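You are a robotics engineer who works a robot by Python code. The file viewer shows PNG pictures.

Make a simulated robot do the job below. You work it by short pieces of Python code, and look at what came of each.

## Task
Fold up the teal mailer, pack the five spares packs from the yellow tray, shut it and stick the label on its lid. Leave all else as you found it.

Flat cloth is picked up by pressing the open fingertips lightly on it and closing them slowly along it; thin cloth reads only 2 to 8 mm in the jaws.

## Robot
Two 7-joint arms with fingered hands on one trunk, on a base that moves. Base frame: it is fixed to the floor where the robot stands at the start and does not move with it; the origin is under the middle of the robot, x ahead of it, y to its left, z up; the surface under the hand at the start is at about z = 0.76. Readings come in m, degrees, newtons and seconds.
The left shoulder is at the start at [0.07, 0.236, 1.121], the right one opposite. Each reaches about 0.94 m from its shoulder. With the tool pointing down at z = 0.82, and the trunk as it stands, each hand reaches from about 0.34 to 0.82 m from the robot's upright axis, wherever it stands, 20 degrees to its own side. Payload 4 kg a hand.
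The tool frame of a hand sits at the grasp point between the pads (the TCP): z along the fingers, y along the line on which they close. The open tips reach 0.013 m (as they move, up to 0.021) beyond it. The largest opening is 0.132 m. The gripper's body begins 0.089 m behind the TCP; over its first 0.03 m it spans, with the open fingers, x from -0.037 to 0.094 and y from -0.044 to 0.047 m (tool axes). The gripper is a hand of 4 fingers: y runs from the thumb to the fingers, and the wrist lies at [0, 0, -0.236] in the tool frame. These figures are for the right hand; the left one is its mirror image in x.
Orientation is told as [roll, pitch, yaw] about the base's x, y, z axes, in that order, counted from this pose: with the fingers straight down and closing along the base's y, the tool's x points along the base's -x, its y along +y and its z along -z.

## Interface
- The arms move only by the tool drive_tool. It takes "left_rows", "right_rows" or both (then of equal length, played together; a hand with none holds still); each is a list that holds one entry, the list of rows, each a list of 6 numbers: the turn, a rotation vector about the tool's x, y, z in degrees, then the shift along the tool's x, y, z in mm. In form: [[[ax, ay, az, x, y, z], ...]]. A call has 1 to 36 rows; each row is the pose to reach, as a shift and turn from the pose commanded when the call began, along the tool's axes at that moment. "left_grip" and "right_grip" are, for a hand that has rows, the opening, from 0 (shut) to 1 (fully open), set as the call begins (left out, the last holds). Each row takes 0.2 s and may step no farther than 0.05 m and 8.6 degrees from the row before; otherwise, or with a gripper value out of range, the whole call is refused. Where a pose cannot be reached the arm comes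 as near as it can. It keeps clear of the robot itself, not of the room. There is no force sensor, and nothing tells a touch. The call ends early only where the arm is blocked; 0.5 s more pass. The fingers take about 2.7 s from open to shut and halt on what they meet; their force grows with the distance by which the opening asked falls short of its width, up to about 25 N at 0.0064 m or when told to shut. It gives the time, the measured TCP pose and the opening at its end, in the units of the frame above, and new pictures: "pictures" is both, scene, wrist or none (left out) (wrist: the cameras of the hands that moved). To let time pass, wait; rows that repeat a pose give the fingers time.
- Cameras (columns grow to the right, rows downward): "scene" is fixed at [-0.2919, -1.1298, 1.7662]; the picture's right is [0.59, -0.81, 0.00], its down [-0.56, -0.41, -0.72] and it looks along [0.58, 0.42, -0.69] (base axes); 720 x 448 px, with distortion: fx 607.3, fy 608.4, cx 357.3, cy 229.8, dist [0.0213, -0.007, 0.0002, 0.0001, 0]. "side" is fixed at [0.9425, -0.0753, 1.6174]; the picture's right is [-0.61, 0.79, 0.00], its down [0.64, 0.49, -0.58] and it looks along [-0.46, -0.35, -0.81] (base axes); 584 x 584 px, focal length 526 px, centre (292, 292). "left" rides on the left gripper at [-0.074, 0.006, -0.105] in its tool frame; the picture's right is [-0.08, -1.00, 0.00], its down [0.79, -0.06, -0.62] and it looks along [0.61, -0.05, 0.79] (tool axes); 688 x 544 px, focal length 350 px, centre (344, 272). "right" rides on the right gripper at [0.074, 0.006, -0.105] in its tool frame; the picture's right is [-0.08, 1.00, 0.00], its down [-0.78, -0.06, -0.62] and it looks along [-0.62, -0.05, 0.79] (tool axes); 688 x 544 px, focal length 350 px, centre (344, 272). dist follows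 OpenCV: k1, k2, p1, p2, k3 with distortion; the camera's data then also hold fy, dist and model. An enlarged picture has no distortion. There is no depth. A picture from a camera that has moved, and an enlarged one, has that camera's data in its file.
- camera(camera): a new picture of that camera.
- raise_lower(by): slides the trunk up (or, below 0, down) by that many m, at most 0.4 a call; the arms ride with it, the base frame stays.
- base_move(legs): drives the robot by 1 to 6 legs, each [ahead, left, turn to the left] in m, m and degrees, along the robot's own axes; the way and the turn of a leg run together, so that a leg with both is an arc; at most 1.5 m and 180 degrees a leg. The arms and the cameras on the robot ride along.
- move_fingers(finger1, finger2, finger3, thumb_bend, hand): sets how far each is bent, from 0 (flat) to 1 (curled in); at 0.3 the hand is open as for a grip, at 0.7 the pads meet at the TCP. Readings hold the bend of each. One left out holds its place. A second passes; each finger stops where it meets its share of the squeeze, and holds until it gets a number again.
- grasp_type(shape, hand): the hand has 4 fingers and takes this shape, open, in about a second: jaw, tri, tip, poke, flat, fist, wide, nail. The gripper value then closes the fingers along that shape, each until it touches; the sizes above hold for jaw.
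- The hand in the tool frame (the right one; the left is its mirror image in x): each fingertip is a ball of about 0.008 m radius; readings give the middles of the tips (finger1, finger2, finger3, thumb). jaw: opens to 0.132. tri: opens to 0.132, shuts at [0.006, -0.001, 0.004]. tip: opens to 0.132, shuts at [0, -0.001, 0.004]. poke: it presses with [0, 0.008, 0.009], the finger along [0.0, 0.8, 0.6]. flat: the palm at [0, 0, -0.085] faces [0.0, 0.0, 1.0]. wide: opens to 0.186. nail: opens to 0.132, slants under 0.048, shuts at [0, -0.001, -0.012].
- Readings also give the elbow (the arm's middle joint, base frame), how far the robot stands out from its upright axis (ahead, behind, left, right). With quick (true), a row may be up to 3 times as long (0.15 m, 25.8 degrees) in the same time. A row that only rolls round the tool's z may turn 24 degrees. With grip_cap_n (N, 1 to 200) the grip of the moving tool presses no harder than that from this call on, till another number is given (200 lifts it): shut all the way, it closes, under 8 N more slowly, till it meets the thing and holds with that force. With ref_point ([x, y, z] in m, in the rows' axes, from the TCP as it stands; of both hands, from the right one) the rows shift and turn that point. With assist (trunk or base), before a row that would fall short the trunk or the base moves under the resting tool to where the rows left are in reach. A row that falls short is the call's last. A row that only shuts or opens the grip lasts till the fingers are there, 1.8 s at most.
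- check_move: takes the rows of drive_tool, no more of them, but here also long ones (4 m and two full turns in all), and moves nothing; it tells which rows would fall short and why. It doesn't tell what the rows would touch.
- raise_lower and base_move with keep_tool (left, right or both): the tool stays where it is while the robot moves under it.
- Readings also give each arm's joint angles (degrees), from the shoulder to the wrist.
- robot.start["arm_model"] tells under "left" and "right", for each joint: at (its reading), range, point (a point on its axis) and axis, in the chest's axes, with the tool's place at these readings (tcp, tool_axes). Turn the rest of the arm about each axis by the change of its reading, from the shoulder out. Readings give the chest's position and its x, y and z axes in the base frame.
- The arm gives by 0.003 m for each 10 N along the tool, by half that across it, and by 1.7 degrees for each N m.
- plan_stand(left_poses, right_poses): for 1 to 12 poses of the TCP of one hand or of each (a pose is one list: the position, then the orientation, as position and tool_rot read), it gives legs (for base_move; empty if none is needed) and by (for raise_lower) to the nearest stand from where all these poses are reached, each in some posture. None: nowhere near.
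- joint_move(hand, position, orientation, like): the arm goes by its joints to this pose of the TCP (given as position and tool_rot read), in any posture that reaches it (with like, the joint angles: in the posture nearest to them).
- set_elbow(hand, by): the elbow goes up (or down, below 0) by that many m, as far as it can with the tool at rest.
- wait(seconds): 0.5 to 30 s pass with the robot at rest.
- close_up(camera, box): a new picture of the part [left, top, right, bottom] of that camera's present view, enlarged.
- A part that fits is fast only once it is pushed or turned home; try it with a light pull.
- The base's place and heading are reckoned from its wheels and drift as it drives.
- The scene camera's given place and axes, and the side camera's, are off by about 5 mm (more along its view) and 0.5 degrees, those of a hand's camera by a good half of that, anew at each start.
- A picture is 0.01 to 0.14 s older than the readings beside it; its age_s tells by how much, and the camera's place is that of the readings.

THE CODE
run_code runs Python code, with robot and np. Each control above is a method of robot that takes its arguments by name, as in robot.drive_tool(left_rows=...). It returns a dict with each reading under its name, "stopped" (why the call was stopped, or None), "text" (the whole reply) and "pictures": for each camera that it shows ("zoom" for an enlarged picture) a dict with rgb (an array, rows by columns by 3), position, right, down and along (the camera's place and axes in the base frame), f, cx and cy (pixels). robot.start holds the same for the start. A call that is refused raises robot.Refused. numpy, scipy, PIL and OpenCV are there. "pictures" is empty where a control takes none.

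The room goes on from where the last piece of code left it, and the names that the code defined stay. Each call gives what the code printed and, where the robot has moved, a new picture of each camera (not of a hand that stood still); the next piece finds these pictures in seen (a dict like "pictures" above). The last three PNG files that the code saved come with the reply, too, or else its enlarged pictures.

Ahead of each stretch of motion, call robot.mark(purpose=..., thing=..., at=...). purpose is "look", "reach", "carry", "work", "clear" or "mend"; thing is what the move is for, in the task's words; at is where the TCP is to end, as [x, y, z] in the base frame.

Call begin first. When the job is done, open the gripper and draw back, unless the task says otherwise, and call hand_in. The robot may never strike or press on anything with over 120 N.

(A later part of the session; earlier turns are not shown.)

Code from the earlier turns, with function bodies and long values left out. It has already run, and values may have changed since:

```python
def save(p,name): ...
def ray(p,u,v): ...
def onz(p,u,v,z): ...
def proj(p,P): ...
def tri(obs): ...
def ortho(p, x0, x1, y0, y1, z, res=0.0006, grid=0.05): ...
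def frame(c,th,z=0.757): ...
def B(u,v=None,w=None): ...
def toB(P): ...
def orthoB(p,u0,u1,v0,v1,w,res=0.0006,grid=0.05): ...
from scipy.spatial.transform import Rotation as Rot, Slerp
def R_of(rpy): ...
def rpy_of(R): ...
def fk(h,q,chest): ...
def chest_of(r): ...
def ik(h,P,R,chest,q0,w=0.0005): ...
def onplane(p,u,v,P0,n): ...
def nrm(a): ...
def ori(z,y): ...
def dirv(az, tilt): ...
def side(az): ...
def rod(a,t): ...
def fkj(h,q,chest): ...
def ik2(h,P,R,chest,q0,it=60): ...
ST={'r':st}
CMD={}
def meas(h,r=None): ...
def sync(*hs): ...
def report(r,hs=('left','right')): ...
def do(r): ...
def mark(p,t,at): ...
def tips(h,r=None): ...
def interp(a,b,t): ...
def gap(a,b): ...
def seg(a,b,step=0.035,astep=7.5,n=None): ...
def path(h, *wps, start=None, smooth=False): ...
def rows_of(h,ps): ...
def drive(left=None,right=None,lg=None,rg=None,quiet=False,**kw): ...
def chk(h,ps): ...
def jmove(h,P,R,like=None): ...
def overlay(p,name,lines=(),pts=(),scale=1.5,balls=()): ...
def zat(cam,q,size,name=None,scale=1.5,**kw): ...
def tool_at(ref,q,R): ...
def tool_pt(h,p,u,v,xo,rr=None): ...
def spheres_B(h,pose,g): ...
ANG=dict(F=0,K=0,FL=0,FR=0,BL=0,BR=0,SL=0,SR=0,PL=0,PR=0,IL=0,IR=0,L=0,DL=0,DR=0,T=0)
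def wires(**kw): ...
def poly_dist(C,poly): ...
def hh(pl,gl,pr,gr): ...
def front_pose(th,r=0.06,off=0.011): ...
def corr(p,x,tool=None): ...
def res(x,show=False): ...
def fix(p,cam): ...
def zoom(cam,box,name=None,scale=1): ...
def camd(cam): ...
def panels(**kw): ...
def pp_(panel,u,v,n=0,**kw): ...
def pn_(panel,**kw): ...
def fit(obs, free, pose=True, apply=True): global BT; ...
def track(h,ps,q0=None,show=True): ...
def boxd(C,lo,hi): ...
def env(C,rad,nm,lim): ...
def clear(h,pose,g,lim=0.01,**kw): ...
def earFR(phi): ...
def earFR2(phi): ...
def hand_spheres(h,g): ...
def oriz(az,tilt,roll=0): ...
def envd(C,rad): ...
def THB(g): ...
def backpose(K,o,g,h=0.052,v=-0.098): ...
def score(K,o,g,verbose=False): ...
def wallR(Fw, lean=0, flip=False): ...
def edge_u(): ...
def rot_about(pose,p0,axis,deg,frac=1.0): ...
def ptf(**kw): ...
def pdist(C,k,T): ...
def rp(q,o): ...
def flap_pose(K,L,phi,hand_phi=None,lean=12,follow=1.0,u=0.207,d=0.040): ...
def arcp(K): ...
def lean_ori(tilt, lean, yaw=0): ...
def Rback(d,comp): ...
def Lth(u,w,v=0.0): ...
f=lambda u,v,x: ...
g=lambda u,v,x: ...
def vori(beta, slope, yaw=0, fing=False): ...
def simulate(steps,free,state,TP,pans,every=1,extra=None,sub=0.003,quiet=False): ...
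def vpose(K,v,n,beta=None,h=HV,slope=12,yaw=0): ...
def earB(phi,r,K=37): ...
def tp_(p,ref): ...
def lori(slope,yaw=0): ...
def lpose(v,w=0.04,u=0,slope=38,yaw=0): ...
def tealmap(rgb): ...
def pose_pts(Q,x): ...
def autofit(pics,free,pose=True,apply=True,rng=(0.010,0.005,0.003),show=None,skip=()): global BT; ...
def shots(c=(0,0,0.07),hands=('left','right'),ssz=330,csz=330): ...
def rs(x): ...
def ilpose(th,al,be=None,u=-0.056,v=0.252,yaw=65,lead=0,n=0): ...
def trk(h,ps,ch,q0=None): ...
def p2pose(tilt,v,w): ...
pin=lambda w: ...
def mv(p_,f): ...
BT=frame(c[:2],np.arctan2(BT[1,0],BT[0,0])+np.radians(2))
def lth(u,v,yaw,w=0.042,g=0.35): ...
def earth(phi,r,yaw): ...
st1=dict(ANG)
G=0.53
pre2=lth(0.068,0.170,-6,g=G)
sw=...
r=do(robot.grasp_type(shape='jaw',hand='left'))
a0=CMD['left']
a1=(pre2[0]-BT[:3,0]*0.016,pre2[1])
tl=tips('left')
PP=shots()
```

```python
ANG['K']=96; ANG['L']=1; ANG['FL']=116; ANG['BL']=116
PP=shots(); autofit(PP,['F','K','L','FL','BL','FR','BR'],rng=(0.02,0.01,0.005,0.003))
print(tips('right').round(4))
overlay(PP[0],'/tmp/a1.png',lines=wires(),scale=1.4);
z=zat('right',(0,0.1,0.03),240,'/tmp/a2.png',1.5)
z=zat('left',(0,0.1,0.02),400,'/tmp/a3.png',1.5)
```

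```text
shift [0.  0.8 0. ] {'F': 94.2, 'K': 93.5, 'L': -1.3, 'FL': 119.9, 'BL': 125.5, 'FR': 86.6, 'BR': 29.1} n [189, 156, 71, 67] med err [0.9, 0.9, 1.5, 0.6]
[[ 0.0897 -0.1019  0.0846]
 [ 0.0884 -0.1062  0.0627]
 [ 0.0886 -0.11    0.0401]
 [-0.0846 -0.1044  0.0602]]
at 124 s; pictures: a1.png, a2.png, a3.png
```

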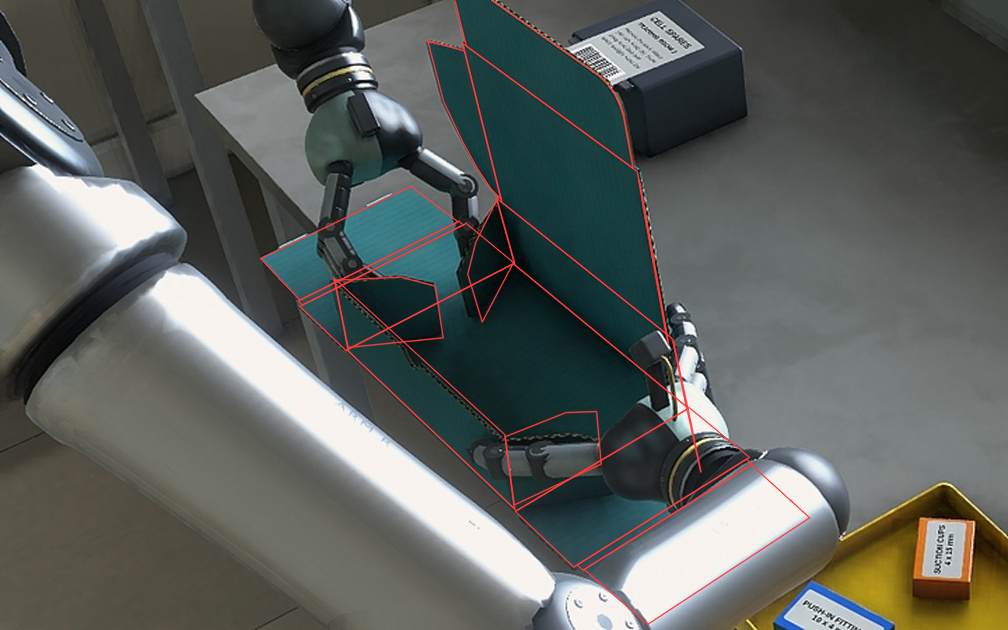

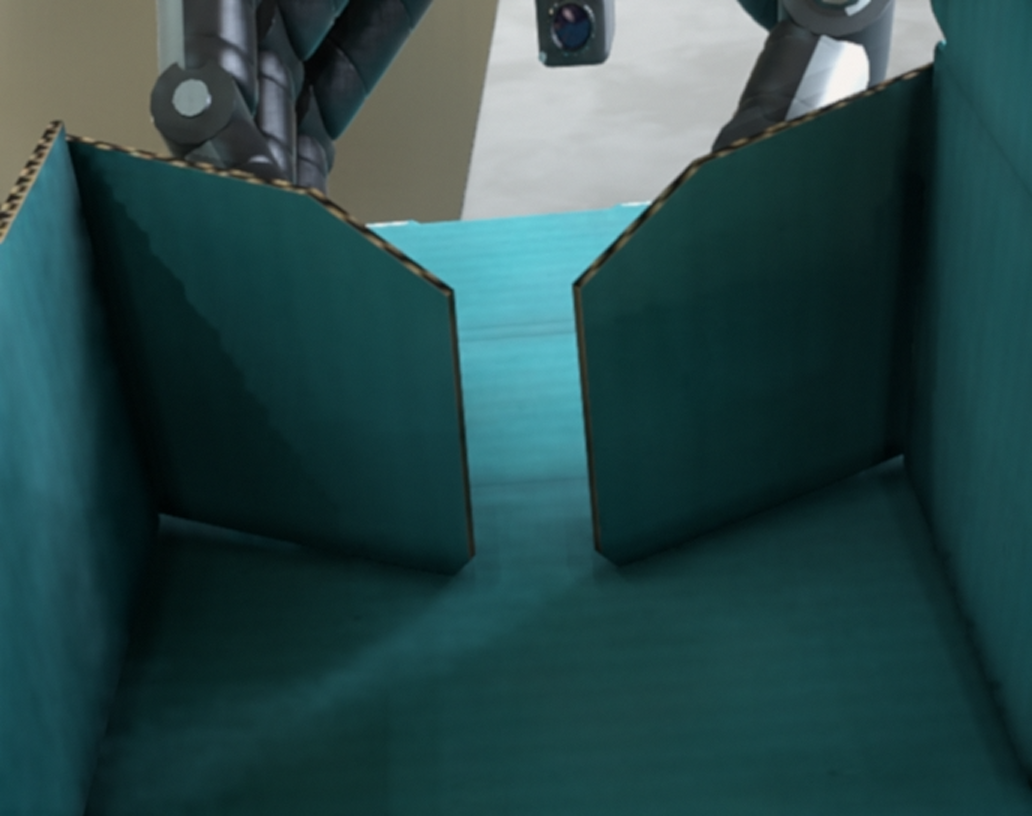

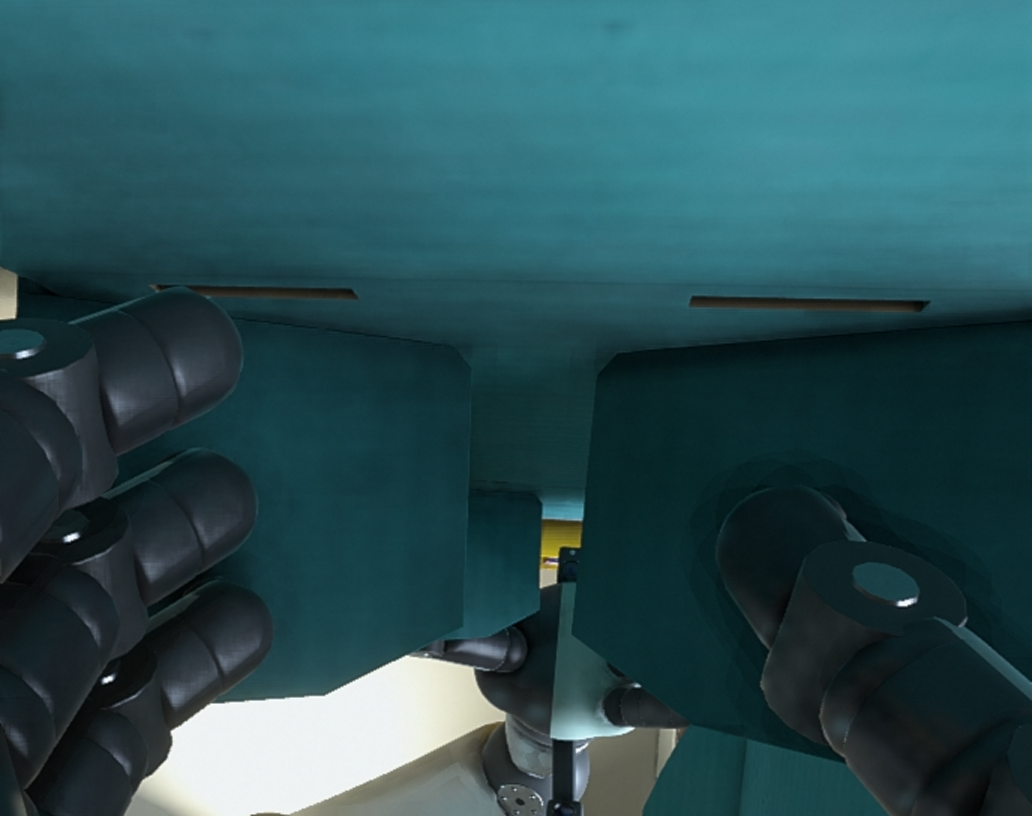

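```python
ANG.update(FR=58,BR=48,FL=116,BL=118)
mark('clear','left ears of the teal mailer',CMD['left'][0]+BT[:3,1]*0.03)
L0=CMD['left']; L1=(L0[0]+BT[:3,1]*0.03+[0,0,0.004],L0[1])
drive(left=[L0]*2+seg(L0,L1,n=3),right=[CMD['right']]*5,rg=0.80)
print(ST['r']['right_bend'],ST['r']['right_fingertips'])
PP=shots(); autofit(PP,['F','K','L','FL','BL'],rng=(0.02,0.01,0.005,0.003))
print(tips('right').round(4)); print(tips('left').round(4))
z=zat('right',(0,0.1,0.03),240,'/tmp/a2.png',1.2,lines=wires())
```

```text
left B=[0.0012 0.1507 0.0479] w=0.0694 q=[ 58  64 -95 101 -35  28 -63] err(mm)=[ 1.   0.3 -0.6] 0.2deg
right B=[ 0.0037 -0.1015  0.0598] w=0.1657 q=[ 28  49 -61  86 -40  42 107] err(mm)=[ 0.3 -1.1  0.6] 0.2deg
[0.23, 0.21, 0.22, 0.0] [[0.0229, 0.082, -0.001], [0.0001, 0.0838, -0.0022], [-0.0229, 0.0827, -0.0016], [0.0002, -0.0884, -0.0069]]
shift [ 0.6  2.  -0.1] {'F': 95.6, 'K': 93.8, 'L': -1.0, 'FL': 118.3, 'BL': 128.0} n [193, 168, 89, 72] med err [0.8, 0.9, 1.4, 0.7]
[[ 0.0851 -0.1022  0.0836]
 [ 0.087  -0.1081  0.0616]
 [ 0.0861 -0.1123  0.0389]
 [-0.0853 -0.1075  0.0601]]
[[-0.0395  0.1648  0.0259]
 [-0.0434  0.1524  0.0444]
 [-0.0443  0.1385  0.0631]
 [ 0.0446  0.1373  0.0451]]
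at 125 s; pictures: scene, left, side, a2.png
```

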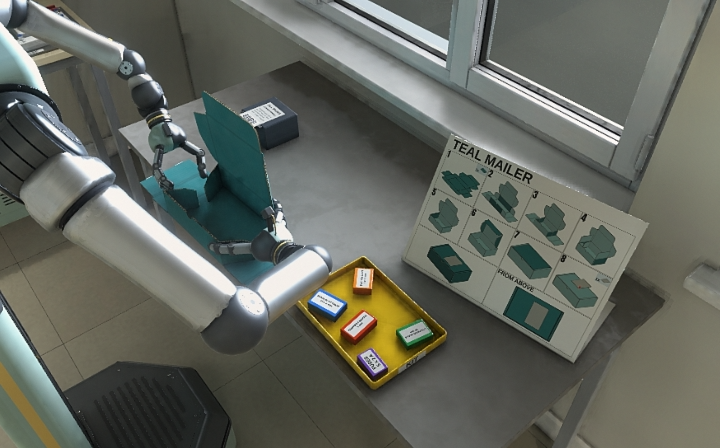

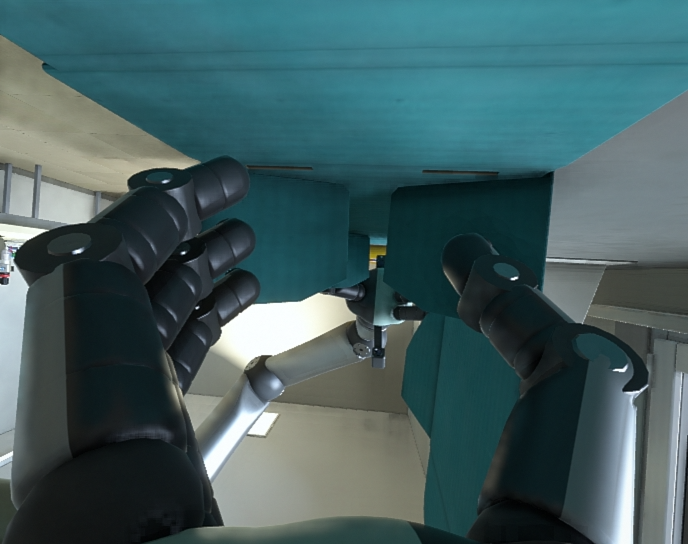

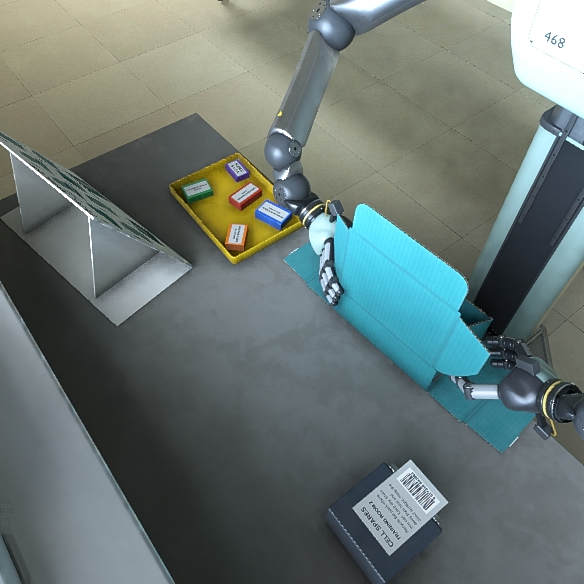

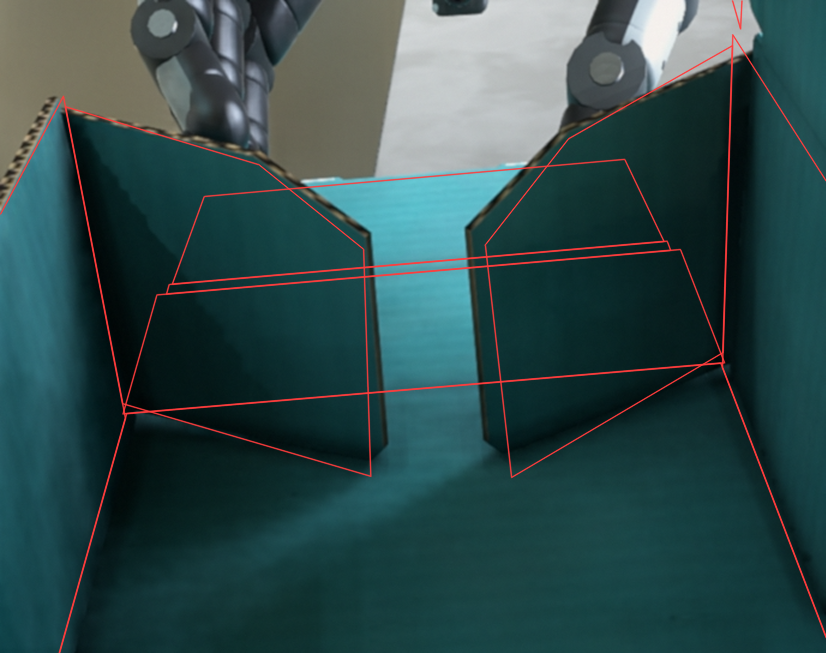

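```python
ANG.update(FL=113,BL=113,F=94.5)
print(edge_u(), np.degrees(np.arctan2(BT[1,0],BT[0,0]))+14.8)
UP,YW=-0.048,78
def ilp(th,al,lead,dv=0): P,R=ilpose(th,al,u=UP,v=0.253,yaw=YW,lead=lead); return (P+BT[:3,1]*dv,R)
pin0=ilp(0,0,15); pre0=(pin0[0]+BT[:3,:3]@np.array([-0.008,0.040,0.003]),pin0[1])
L0=CMD['left']
w1=(B(-0.02,0.215,0.066),interp(L0,pre0,0.3)[1]); w2=(B(-0.055,0.285,0.048),interp(L0,pre0,0.72)[1])
Lw=path('left',w1,w2,pre0,smooth=True)+seg(pre0,pin0,n=3)
for p_ in Lw: print(toB(p_[0]).round(3),clear('left',p_,0.4,0.012))
curl1=[(0,3,16,0),(0,7,17,-0.001),(0,11,18,-0.002),(1,15,18,-0.003),(5,18,17,-0.003),(11,19.5,15,-0.003),(18,20,12,-0.003),(25,20,10,-0.002),(32,20,8,-0.002),(39,19.5,6,-0.001),(46,19,4,-0.001)]
C1=[ilp(*c) for c in curl1]
curl2=[(53,18,2,0),(61,17,0,0),(69,16,-3,0),(77,15,-6,0),(83,14,-9,0)]
C2=[ilp(*c) for c in curl2]
for c,p_ in zip(curl1+curl2,C1+C2): print(c,toB(p_[0]).round(3),clear('left',p_,0.0,0.006,SL=c[0],PL=c[1],IL=c[1]))
print([round(gap(a,b)[1],1) for a,b in zip([pin0]+C1+C2,C1+C2)])
o=track('left',Lw+C1+C2); print([x[0].round().astype(int).tolist() for x in o[::3]])
chk('left',Lw+C1+C2)
```

```text
-0.03667543677176843 4.00899052049671
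[-0.004  0.162  0.052] 
[-0.008  0.175  0.055] 
[-0.012  0.188  0.059] 
[-0.016  0.202  0.062] 
[-0.02   0.215  0.064] 
[-0.026  0.227  0.063] 
[-0.032  0.238  0.06 ] 
[-0.038  0.25   0.057] 
[-0.043  0.262  0.054] IL:th.3.00 12
[-0.049  0.273  0.051] IL:th.3.00 8, table:th.1.00 6
[-0.054  0.283  0.046] IL:th.3.00 10, table:th.1.00 9
[-0.055  0.288  0.038] 
[-0.056  0.291  0.029] 
[-0.056  0.294  0.019] 
[-0.057  0.297  0.01 ] 
[-0.054  0.283  0.009] 
[-0.051  0.27   0.008] 
[-0.049  0.257  0.007] 
(0, 3, 16, 0) [-0.049  0.256  0.013] IL:f1.3.00 -2
(0, 7, 17, -0.001) [-0.049  0.253  0.021] IL:f1.3.00 -2
(0, 11, 18, -0.002) [-0.049  0.249  0.029] IL:f1.3.00 -2
(1, 15, 18, -0.003) [-0.049  0.244  0.039] IL:th.3.00 -2
(5, 18, 17, -0.003) [-0.049  0.238  0.052] IL:th.3.00 -3
(11, 19.5, 15, -0.003) [-0.049  0.23   0.066] IL:th.3.00 -3
(18, 20, 12, -0.003) [-0.049  0.221  0.08 ] IL:th.3.00 -3
(25, 20, 10, -0.002) [-0.049  0.212  0.092] IL:th.3.00 -2
(32, 20, 8, -0.002) [-0.049  0.201  0.103] IL:th.3.00 -2
(39, 19.5, 6, -0.001) [-0.049  0.19   0.112] IL:th.3.00 -1
(46, 19, 4, -0.001) [-0.049  0.178  0.12 ] IL:th.3.00 -1
(53, 18, 2, 0) [-0.049  0.167  0.126] IL:f1.3.00 -1
(61, 17, 0, 0) [-0.049  0.152  0.132] IL:f1.3.00 -0
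(69, 16, -3, 0) [-0.049  0.136  0.136] IL:f3.3.00 -1
(77, 15, -6, 0) [-0.049  0.12   0.137] IL:f3.3.00 -1
(83, 14, -9, 0) [-0.049  0.108  0.137] IL:f3.3.00 -1
[np.float64(7.0), np.float64(9.0), np.float64(9.0), np.float64(9.0), np.float64(9.0), np.float64(7.0), np.float64(5.0), np.float64(5.0), np.float64(5.0), np.float64(4.0), np.float64(4.0), np.float64(3.0), np.float64(4.0), np.float64(3.0), np.float64(3.0), np.float64(1.0)]
left max err 0.0 min margin 2 end q [ 107.    9. -123.  133.  -73.  -11.  122.] elbow [0.01 0.24 0.6 ]
[[55, 65, -93, 100, -36, 31, -59], [48, 70, -87, 97, -36, 40, -48], [38, 73, -81, 93, -32, 49, -33], [25, 76, -75, 90, -22, 57, -14], [11, 74, -67, 85, -11, 60, 9], [3, 71, -60, 84, -6, 58, 23], [5, 74, -61, 94, -8, 45, 23], [10, 85, -58, 119, -20, 6, 26], [23, 77, -52, 135, -52, -24, 44], [65, 58, -85, 140, -82, -32, 82], [99, 29, -118, 139, -78, -22, 112], [107, 9, -123, 133, -73, -11, 122]]
every row is in reach
left fingertips at the last pose, as now bent (base frame): [[0.324, -0.149, 0.875], [0.346, -0.154, 0.88], [0.368, -0.159, 0.885], [0.362, -0.07, 0.9]]
at 125 s; pictures: scene, side
```

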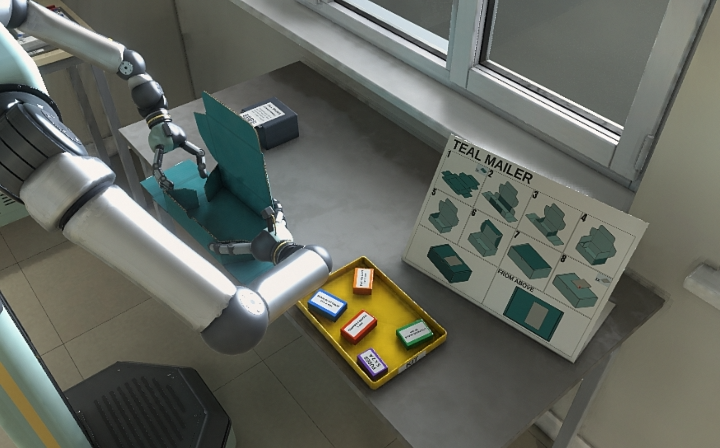

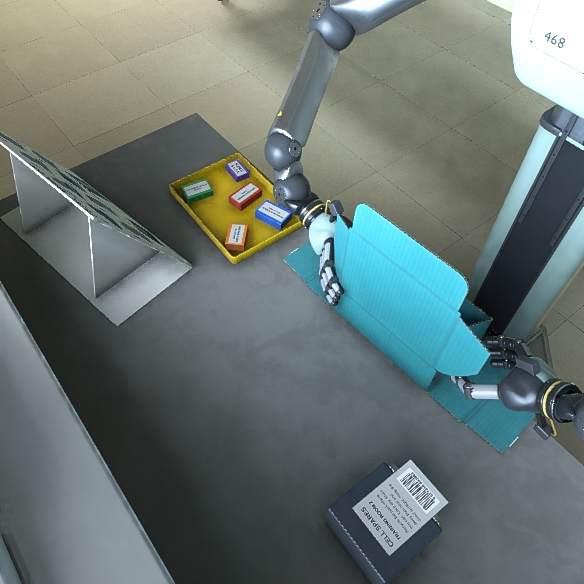

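```python
w1=(B(-0.022,0.215,0.070),interp(L0,pre0,0.3)[1]); w2=(B(-0.060,0.290,0.054),interp(L0,pre0,0.74)[1])
Lw=path('left',(w1[0],w1[1],0.035,8.2),(w2[0],w2[1],0.035,8.2),(pre0[0],pre0[1],0.035,8.2),smooth=True)+seg(pre0,pin0,n=3)
print(len(Lw),[clear('left',p_,0.4,0.01) for p_ in Lw])
mark('reach','left side flap of the teal mailer',pin0[0])
drive(left=Lw,lg=0.3)
PP=shots(); autofit(PP,['F','K','L'],skip=('FL','BL','FR','BR'))
print(tips('left').round(4)); print(tips('right').round(4))
z=zat('right',(0,0.1,0.03),240,'/tmp/a2.png',1.0,lines=wires())
overlay(PP[2],'/tmp/a1.png',lines=wires(),scale=1.3);
```

```text
17 ['', '', '', '', '', '', '', '', '', '', '', '', '', '', '', '', '']
left B=[-0.0509  0.2561  0.0075] w=0.0400 q=[ 15  71 -78  86   7  54  31] err(mm)=[-2.  -0.4  0.5] 0.1deg
shift [-2.9 -0.4  0.4] {'F': 94.3, 'K': 94.7, 'L': -0.7} n [179, 178, 99, 43] med err [0.6, 1.0, 0.8, 0.5]
[[-0.0681  0.2399  0.0322]
 [-0.0455  0.2454  0.0337]
 [-0.0229  0.2495  0.0346]
 [-0.0458  0.2609 -0.022 ]]
[[ 0.0859 -0.1018  0.0837]
 [ 0.0888 -0.1068  0.0618]
 [ 0.0874 -0.1118  0.0395]
 [-0.0864 -0.107   0.0593]]
at 129 s; pictures: scene, left, side, a2.png, a1.png
```

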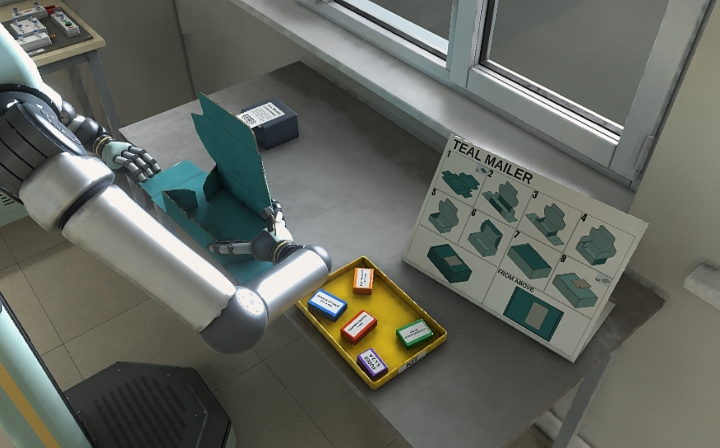

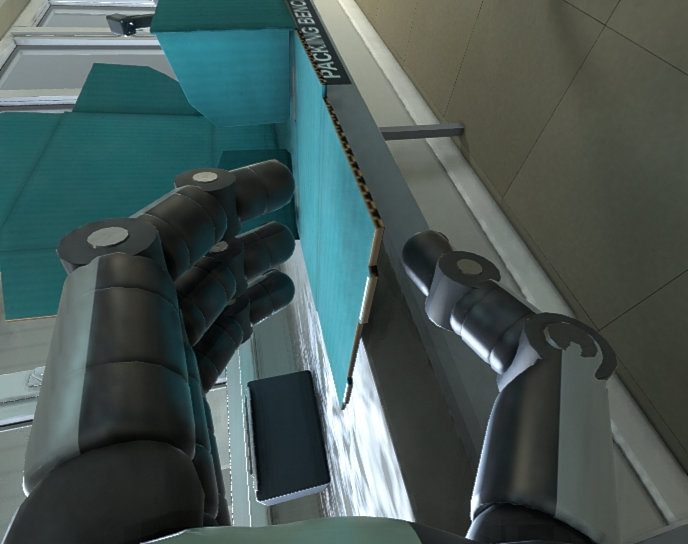

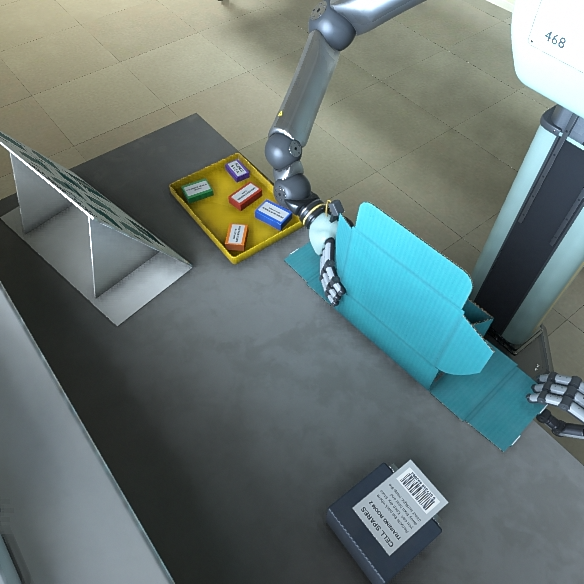

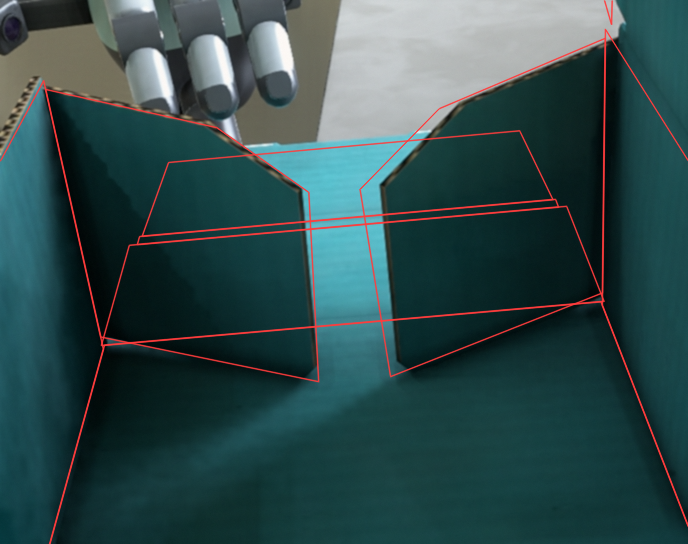

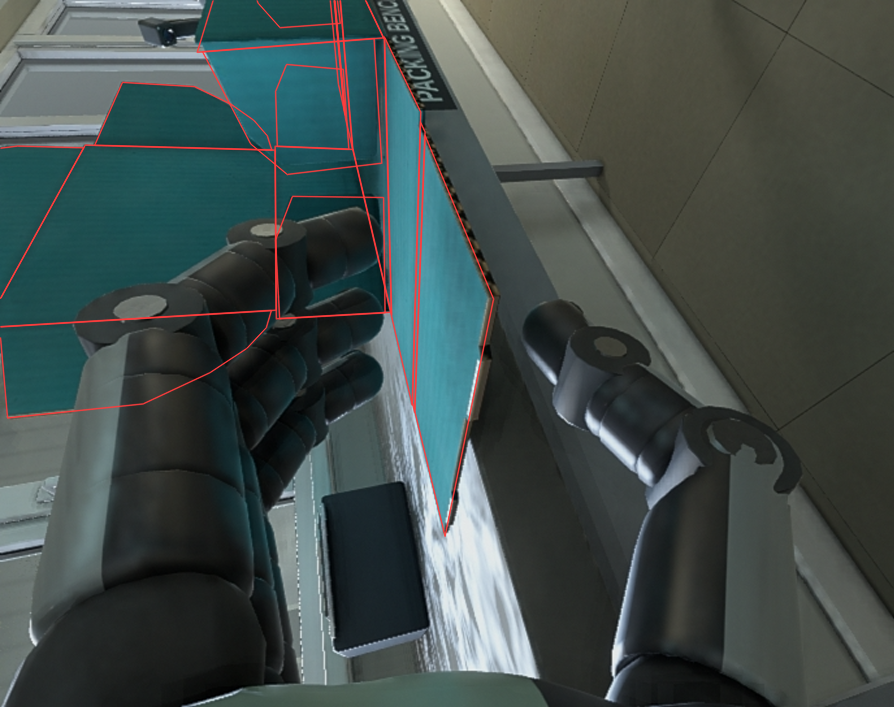

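```python
def ride(p0,pan,kw0,kw1,dlead=0,ref=(0,-0.001,0.004),d=(0,0,0)):
    T0=ptf(**kw0)[pan]; T1=ptf(**kw1)[pan]; M=T1[0]@T0[0].T
    q=M@(toB(p0[0]+p0[1]@np.array(ref))-T0[1])+T1[1]+np.array(d)
    R=BT[:3,:3]@rod(np.array([1.,0,0]),np.radians(dlead))@M@BT[:3,:3].T@p0[1]
    return (tool_at(ref,q,R),R)
PIN=CMD['left']; k0=dict(SL=0,PL=0,IL=0)
def crl(th,al,tau,dv): return ride(PIN,'IL',k0,dict(SL=th,PL=al,IL=al),tau-15-th-2*al,d=(0,dv,0))
curl1=[(0,3,22.5,0),(0,7,30.5,-0.001),(0,11,38.5,-0.002),(1,15,46.5,-0.003),(5,18,54.5,-0.003),(11,19.5,62,-0.003),(18,20,68,-0.003),(25,20,72,-0.002),(32,19.5,75,-0.002),(39,18.5,77,-0.001),(46,17,78,-0.001)]
C1=[crl(*c) for c in curl1]
mark('work','raise the left side wall of the teal mailer',C1[-1][0])
drive(left=[PIN],lg=0.0)
print(ST['r']['left_bend'],ST['r']['left_gripper_width']); print(tips('left').round(4))
assert ST['r']['left_gripper_width']<0.012
drive(left=C1)
ANG.update(SL=46,PL=17,IL=17)
PP=shots(); autofit(PP,['F','K','L','SL','PL','IL'],skip=('FL','BL','FR','BR'))
print(tips('left').round(4)); print(tips('right').round(4))
overlay(PP[3],'/tmp/a2.png',lines=wires(),scale=1.3); overlay(PP[0],'/tmp/a1.png',lines=wires(),scale=1.3);
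```

```text
left B=[-0.047   0.257   0.0091] w=0.0016 q=[ 15  71 -78  87   7  55  31] err(mm)=[-2.7 -0.2  2.1] 0.2deg
[0.71, 0.71, 0.72, 0.68] 0.0016
[[-0.069   0.2473  0.0123]
 [-0.0463  0.2505  0.0126]
 [-0.0233  0.2553  0.0125]
 [-0.0469  0.2569 -0.0024]]
left B=[-0.0451  0.1834  0.1218] w=0.0017 q=[ 55  64 -72 142 -78 -30  75] err(mm)=[-0.8  0.8  1.6] 0.4deg
shift [ 0.2 -0.6 -0.1] {'F': 94.4, 'K': 94.6, 'L': -0.3, 'SL': 50.6, 'PL': -1.6, 'IL': 28.5} n [159, 171, 50, 40] med err [0.5, 1.1, 0.7, 0.4]
[[-0.0668  0.1762  0.1134]
 [-0.045   0.178   0.1176]
 [-0.022   0.1804  0.122 ]
 [-0.0453  0.1936  0.1193]]
[[ 0.0849 -0.1009  0.0837]
 [ 0.0897 -0.1069  0.0612]
 [ 0.0866 -0.1104  0.0393]
 [-0.0863 -0.1067  0.0591]]
at 134 s; pictures: scene, left, side, a2.png, a1.png
```

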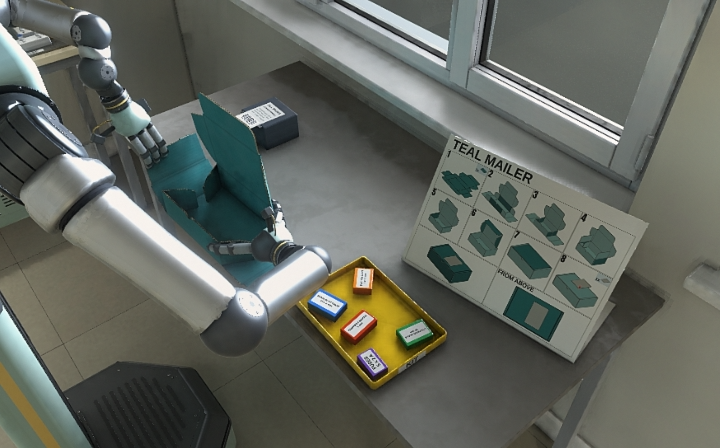

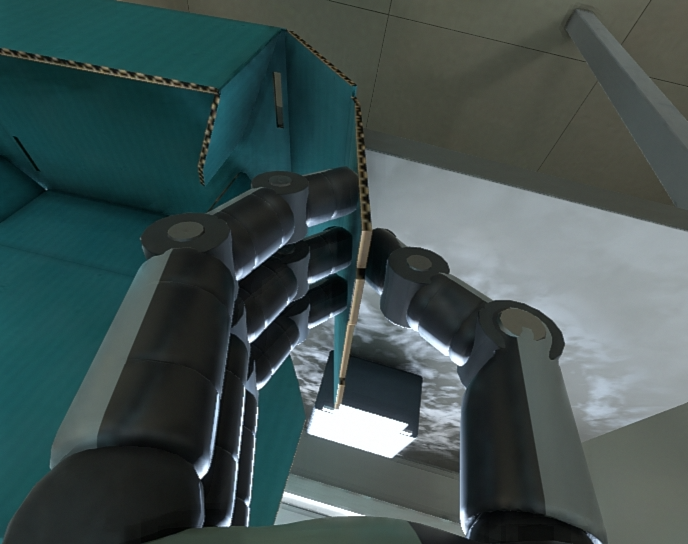

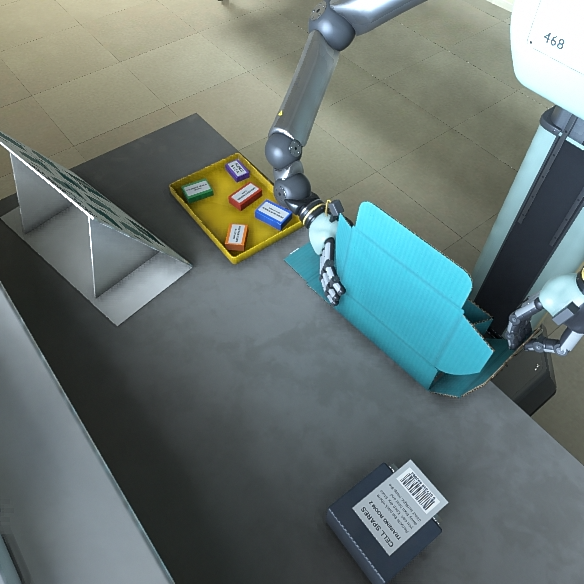

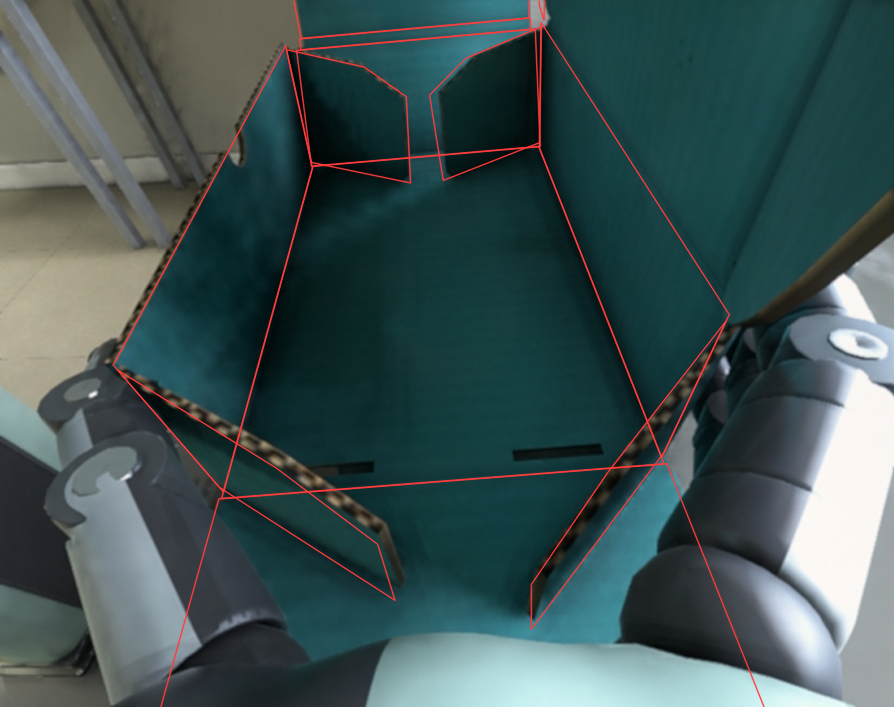

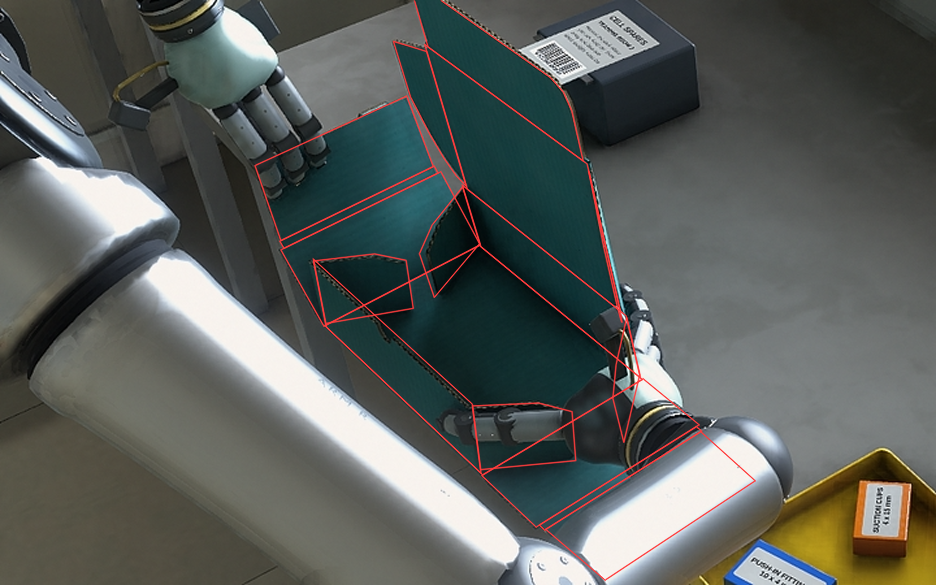

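```python
ANG.update(SL=49,PL=14,IL=14)
curl2=[(53,15.5,78,0),(60,14,78,0),(67,12.5,78,0),(74,11,78,0),(80,9.5,79,0),(85,8,80,0)]
C2=[crl(*c) for c in curl2]
R0=CMD['right']; R1=(R0[0]+BT[:3,1]*0.003,R0[1])
mark('work','raise the left side wall of the teal mailer',C2[-1][0])
drive(left=[CMD['left']]+C2[:1],right=seg(R0,R1,n=2),rg=0.915)
print(tips('right').round(4))
ANG.update(SL=55,F=89.5,K=89.5,FL=88,BL=88)
PP=shots(); autofit(PP,['F','K','L','SL','IL'],skip=('FL','BL','FR','BR'),rng=(0.02,0.01,0.005,0.003))
print(tips('right').round(4)); overlay(PP[3],'/tmp/a2.png',lines=wires(),scale=1.3);
```

```text
Traceback (most recent call last):
  File "code14", line 36, in drive
    if not quiet: report(r,tuple(ps))
                  ~~~~~~^^^^^^^^^^^^^
  File "code13", line 11, in report
    P,R=meas(h,r); s='%s B=%s w=%.4f q=%s'%(h,toB(P),r[h+'_gripper_width'],np.round(r[h+'_joint angles']).astype(int))
        ~~~~^^^^^
  File "code13", line 5, in meas
    r=r or ST['r']; return np.array(r[h+'_position']),R_of(r[h+'_tool_rot'])
                                                      ~~~~^^^^^^^^^^^^^^^^^^
  File "code9", line 6, in R_of
    def R_of(rpy): return Rot.from_euler('xyz',rpy,degrees=True).as_matrix()@R0
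                          ~~~~~~~~~~~~~~~~~~~~~~~~~~~~~~~~~~~~~~~~~~~~~~~~~~^~~
ValueError: setting an array element with a sequence. The requested array has an inhomogeneous shape after 2 dimensions. The detected shape was (2, 3) + inhomogeneous part.
at 135 s; pictures: scene, right, left, side
```

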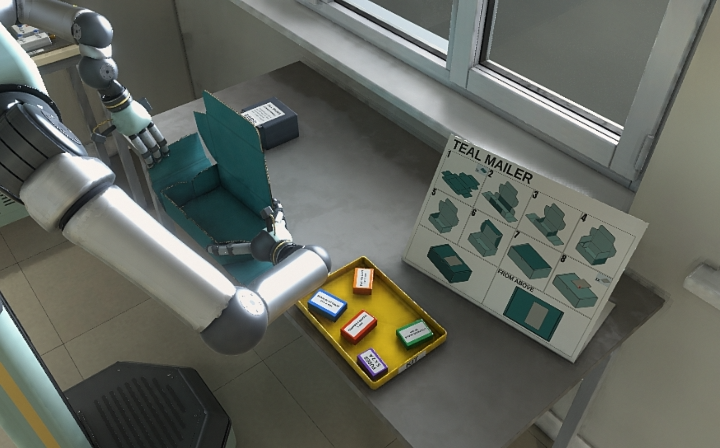

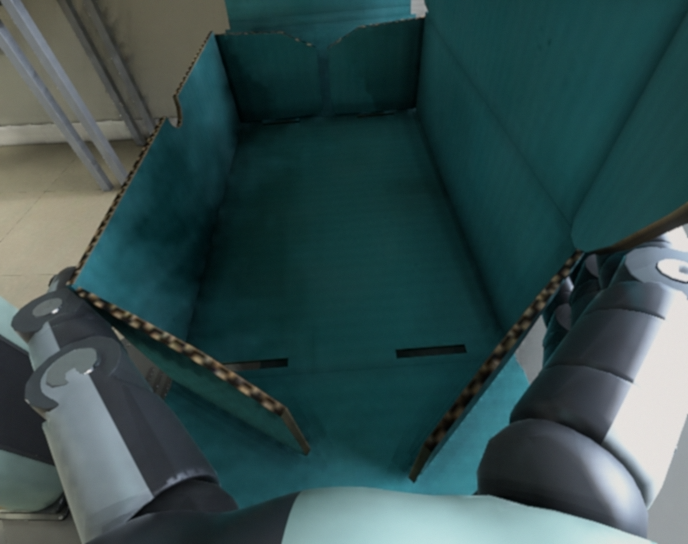

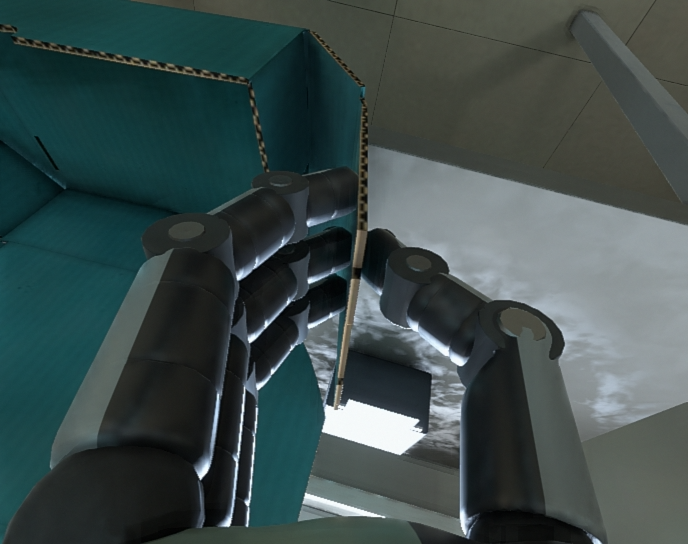

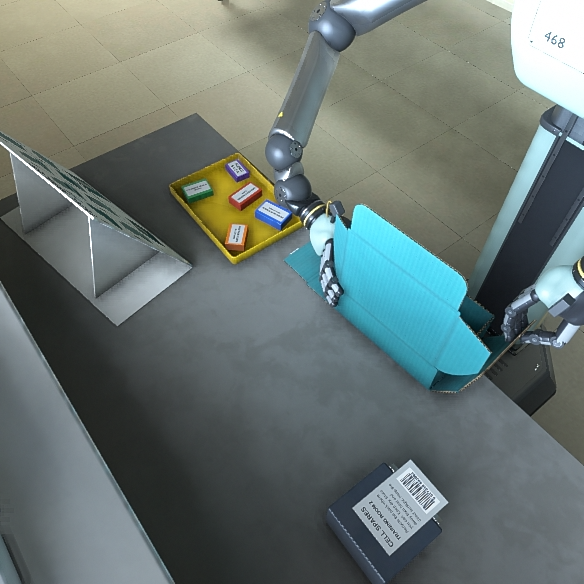

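```python
R0=np.diag([-1.,1,-1])
def R_of(rpy,_R=R0.copy()): return Rot.from_euler('xyz',rpy,degrees=True).as_matrix()@_R
def rpy_of(R,_R=R0.copy()): return Rot.from_matrix(R@_R.T).as_euler('xyz',degrees=True)
report(ST['r']); print(ST['r']['right_fingertips'])
ANG.update(SL=55,F=89.5,K=92.5,FL=88,BL=88)
PP=shots(); autofit(PP,['F','K','L','SL','IL'],skip=('FL','BL','FR','BR'),rng=(0.02,0.01,0.005,0.003))
print(tips('right').round(4)); overlay(PP[3],'/tmp/a2.png',lines=wires(),scale=1.3);overlay(PP[2],'/tmp/a1.png',lines=wires(),scale=1.3);
```

```text
left B=[-0.0454  0.1727  0.1301] w=0.0017 q=[ 59  62 -75 143 -79 -29  80] err(mm)=[-0.3  0.   2.8] 0.3deg
right B=[ 0.0058 -0.0992  0.0582] w=0.1690 q=[ 28  49 -61  86 -40  42 107] err(mm)=[ 0.6 -0.8 -1. ] 0.2deg
[[0.0233, 0.0833, -0.0027], [0.0006, 0.0875, -0.0022], [-0.0231, 0.0848, -0.0015], [0.0001, -0.0968, -0.0104]]
shift [-0.5 -0.6  0.2] {'F': 90.5, 'K': 92.2, 'L': -0.4, 'SL': 56.0, 'IL': 10.4} n [173, 163, 63, 39] med err [0.4, 0.8, 1.4, 0.8]
[[ 0.0889 -0.0995  0.0828]
 [ 0.0933 -0.1038  0.0606]
 [ 0.0908 -0.1079  0.0372]
 [-0.0912 -0.1052  0.0589]]
at 135 s; pictures: a2.png, a1.png
```

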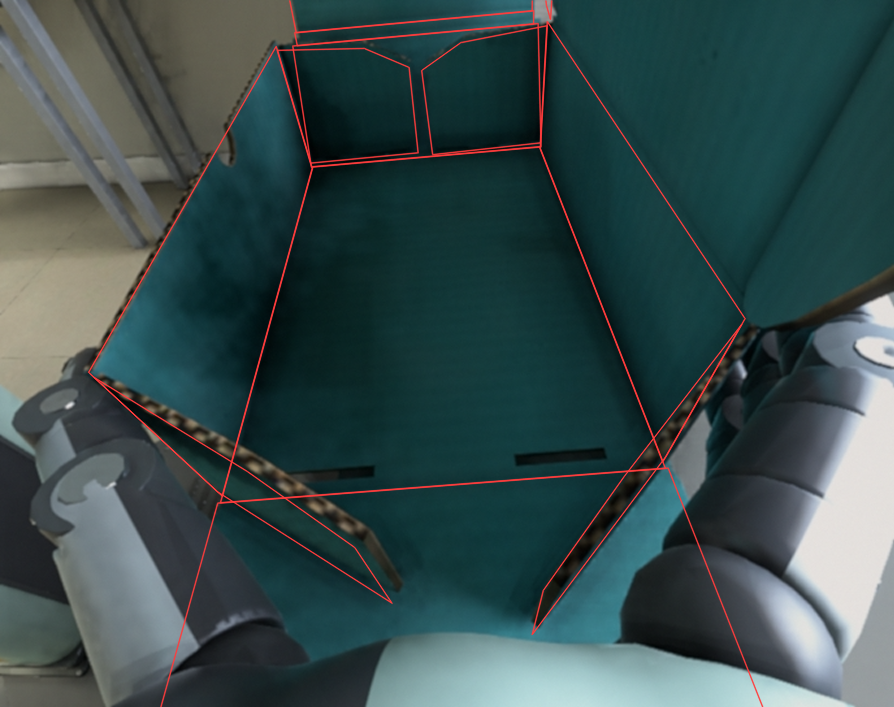

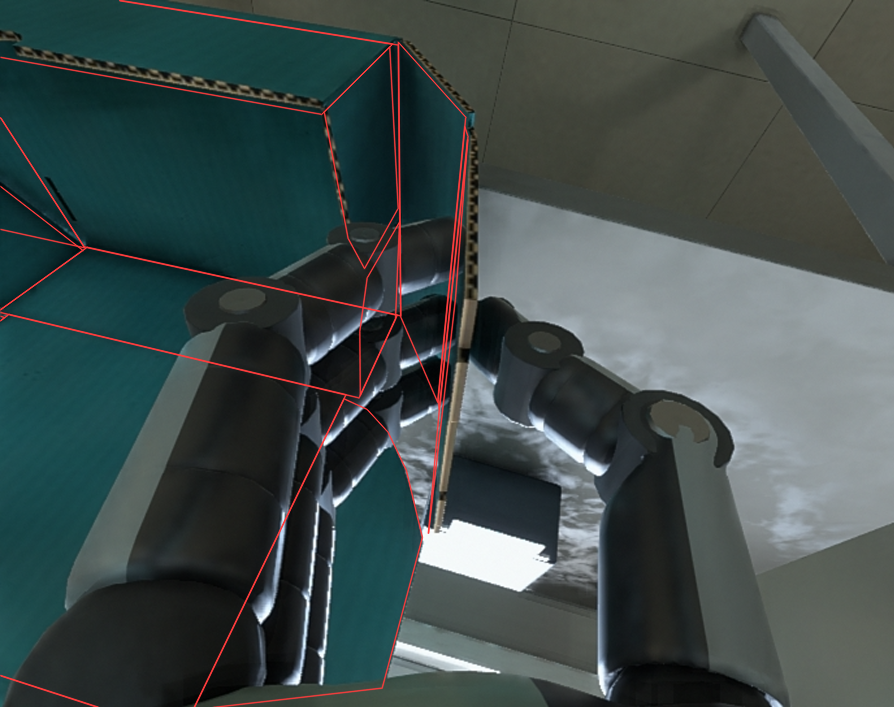

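```python
Ra=CMD['right']; Rb=(Ra[0]+BT[:3,1]*0.002+BT[:3,0]*0.001,Ra[1])
mark('work','hold the walls of the teal mailer upright',Rb[0])
drive(right=seg(Ra,Rb,n=2),rg=0.945)
print(ST['r']['right_fingertips'])
ANG.update(F=88.5,K=88.5,SL=56,PL=10,IL=12)
PP=shots(); autofit(PP,['F','K','L','SL','IL'],skip=('FL','BL','FR','BR'),rng=(0.015,0.008,0.004,0.003))
print(tips('right').round(4)); overlay(PP[3],'/tmp/a2.png',lines=wires(),scale=1.3);overlay(PP[2],'/tmp/a1.png',lines=wires(),scale=1.3);
```

```text
right B=[ 0.0078 -0.0961  0.0594] w=0.1794 q=[ 28  48 -61  86 -40  42 107] err(mm)=[ 1.4 -0.3  0.2] 0.2deg
[[0.0229, 0.0948, -0.0075], [-0.0005, 0.0947, -0.0079], [-0.0221, 0.0934, -0.0074], [-0.0003, -0.102, -0.0157]]
shift [1.1 0.7 0.4] {'F': 89.2, 'K': 88.1, 'L': -1.3, 'SL': 56.1, 'IL': 15.1} n [152, 146, 66, 47] med err [0.3, 0.7, 1.3, 0.4]
[[ 0.1004 -0.1037  0.0848]
 [ 0.1004 -0.1089  0.062 ]
 [ 0.0992 -0.1128  0.0407]
 [-0.0965 -0.1077  0.0608]]
at 137 s; pictures: scene, right, side, a2.png, a1.png
```

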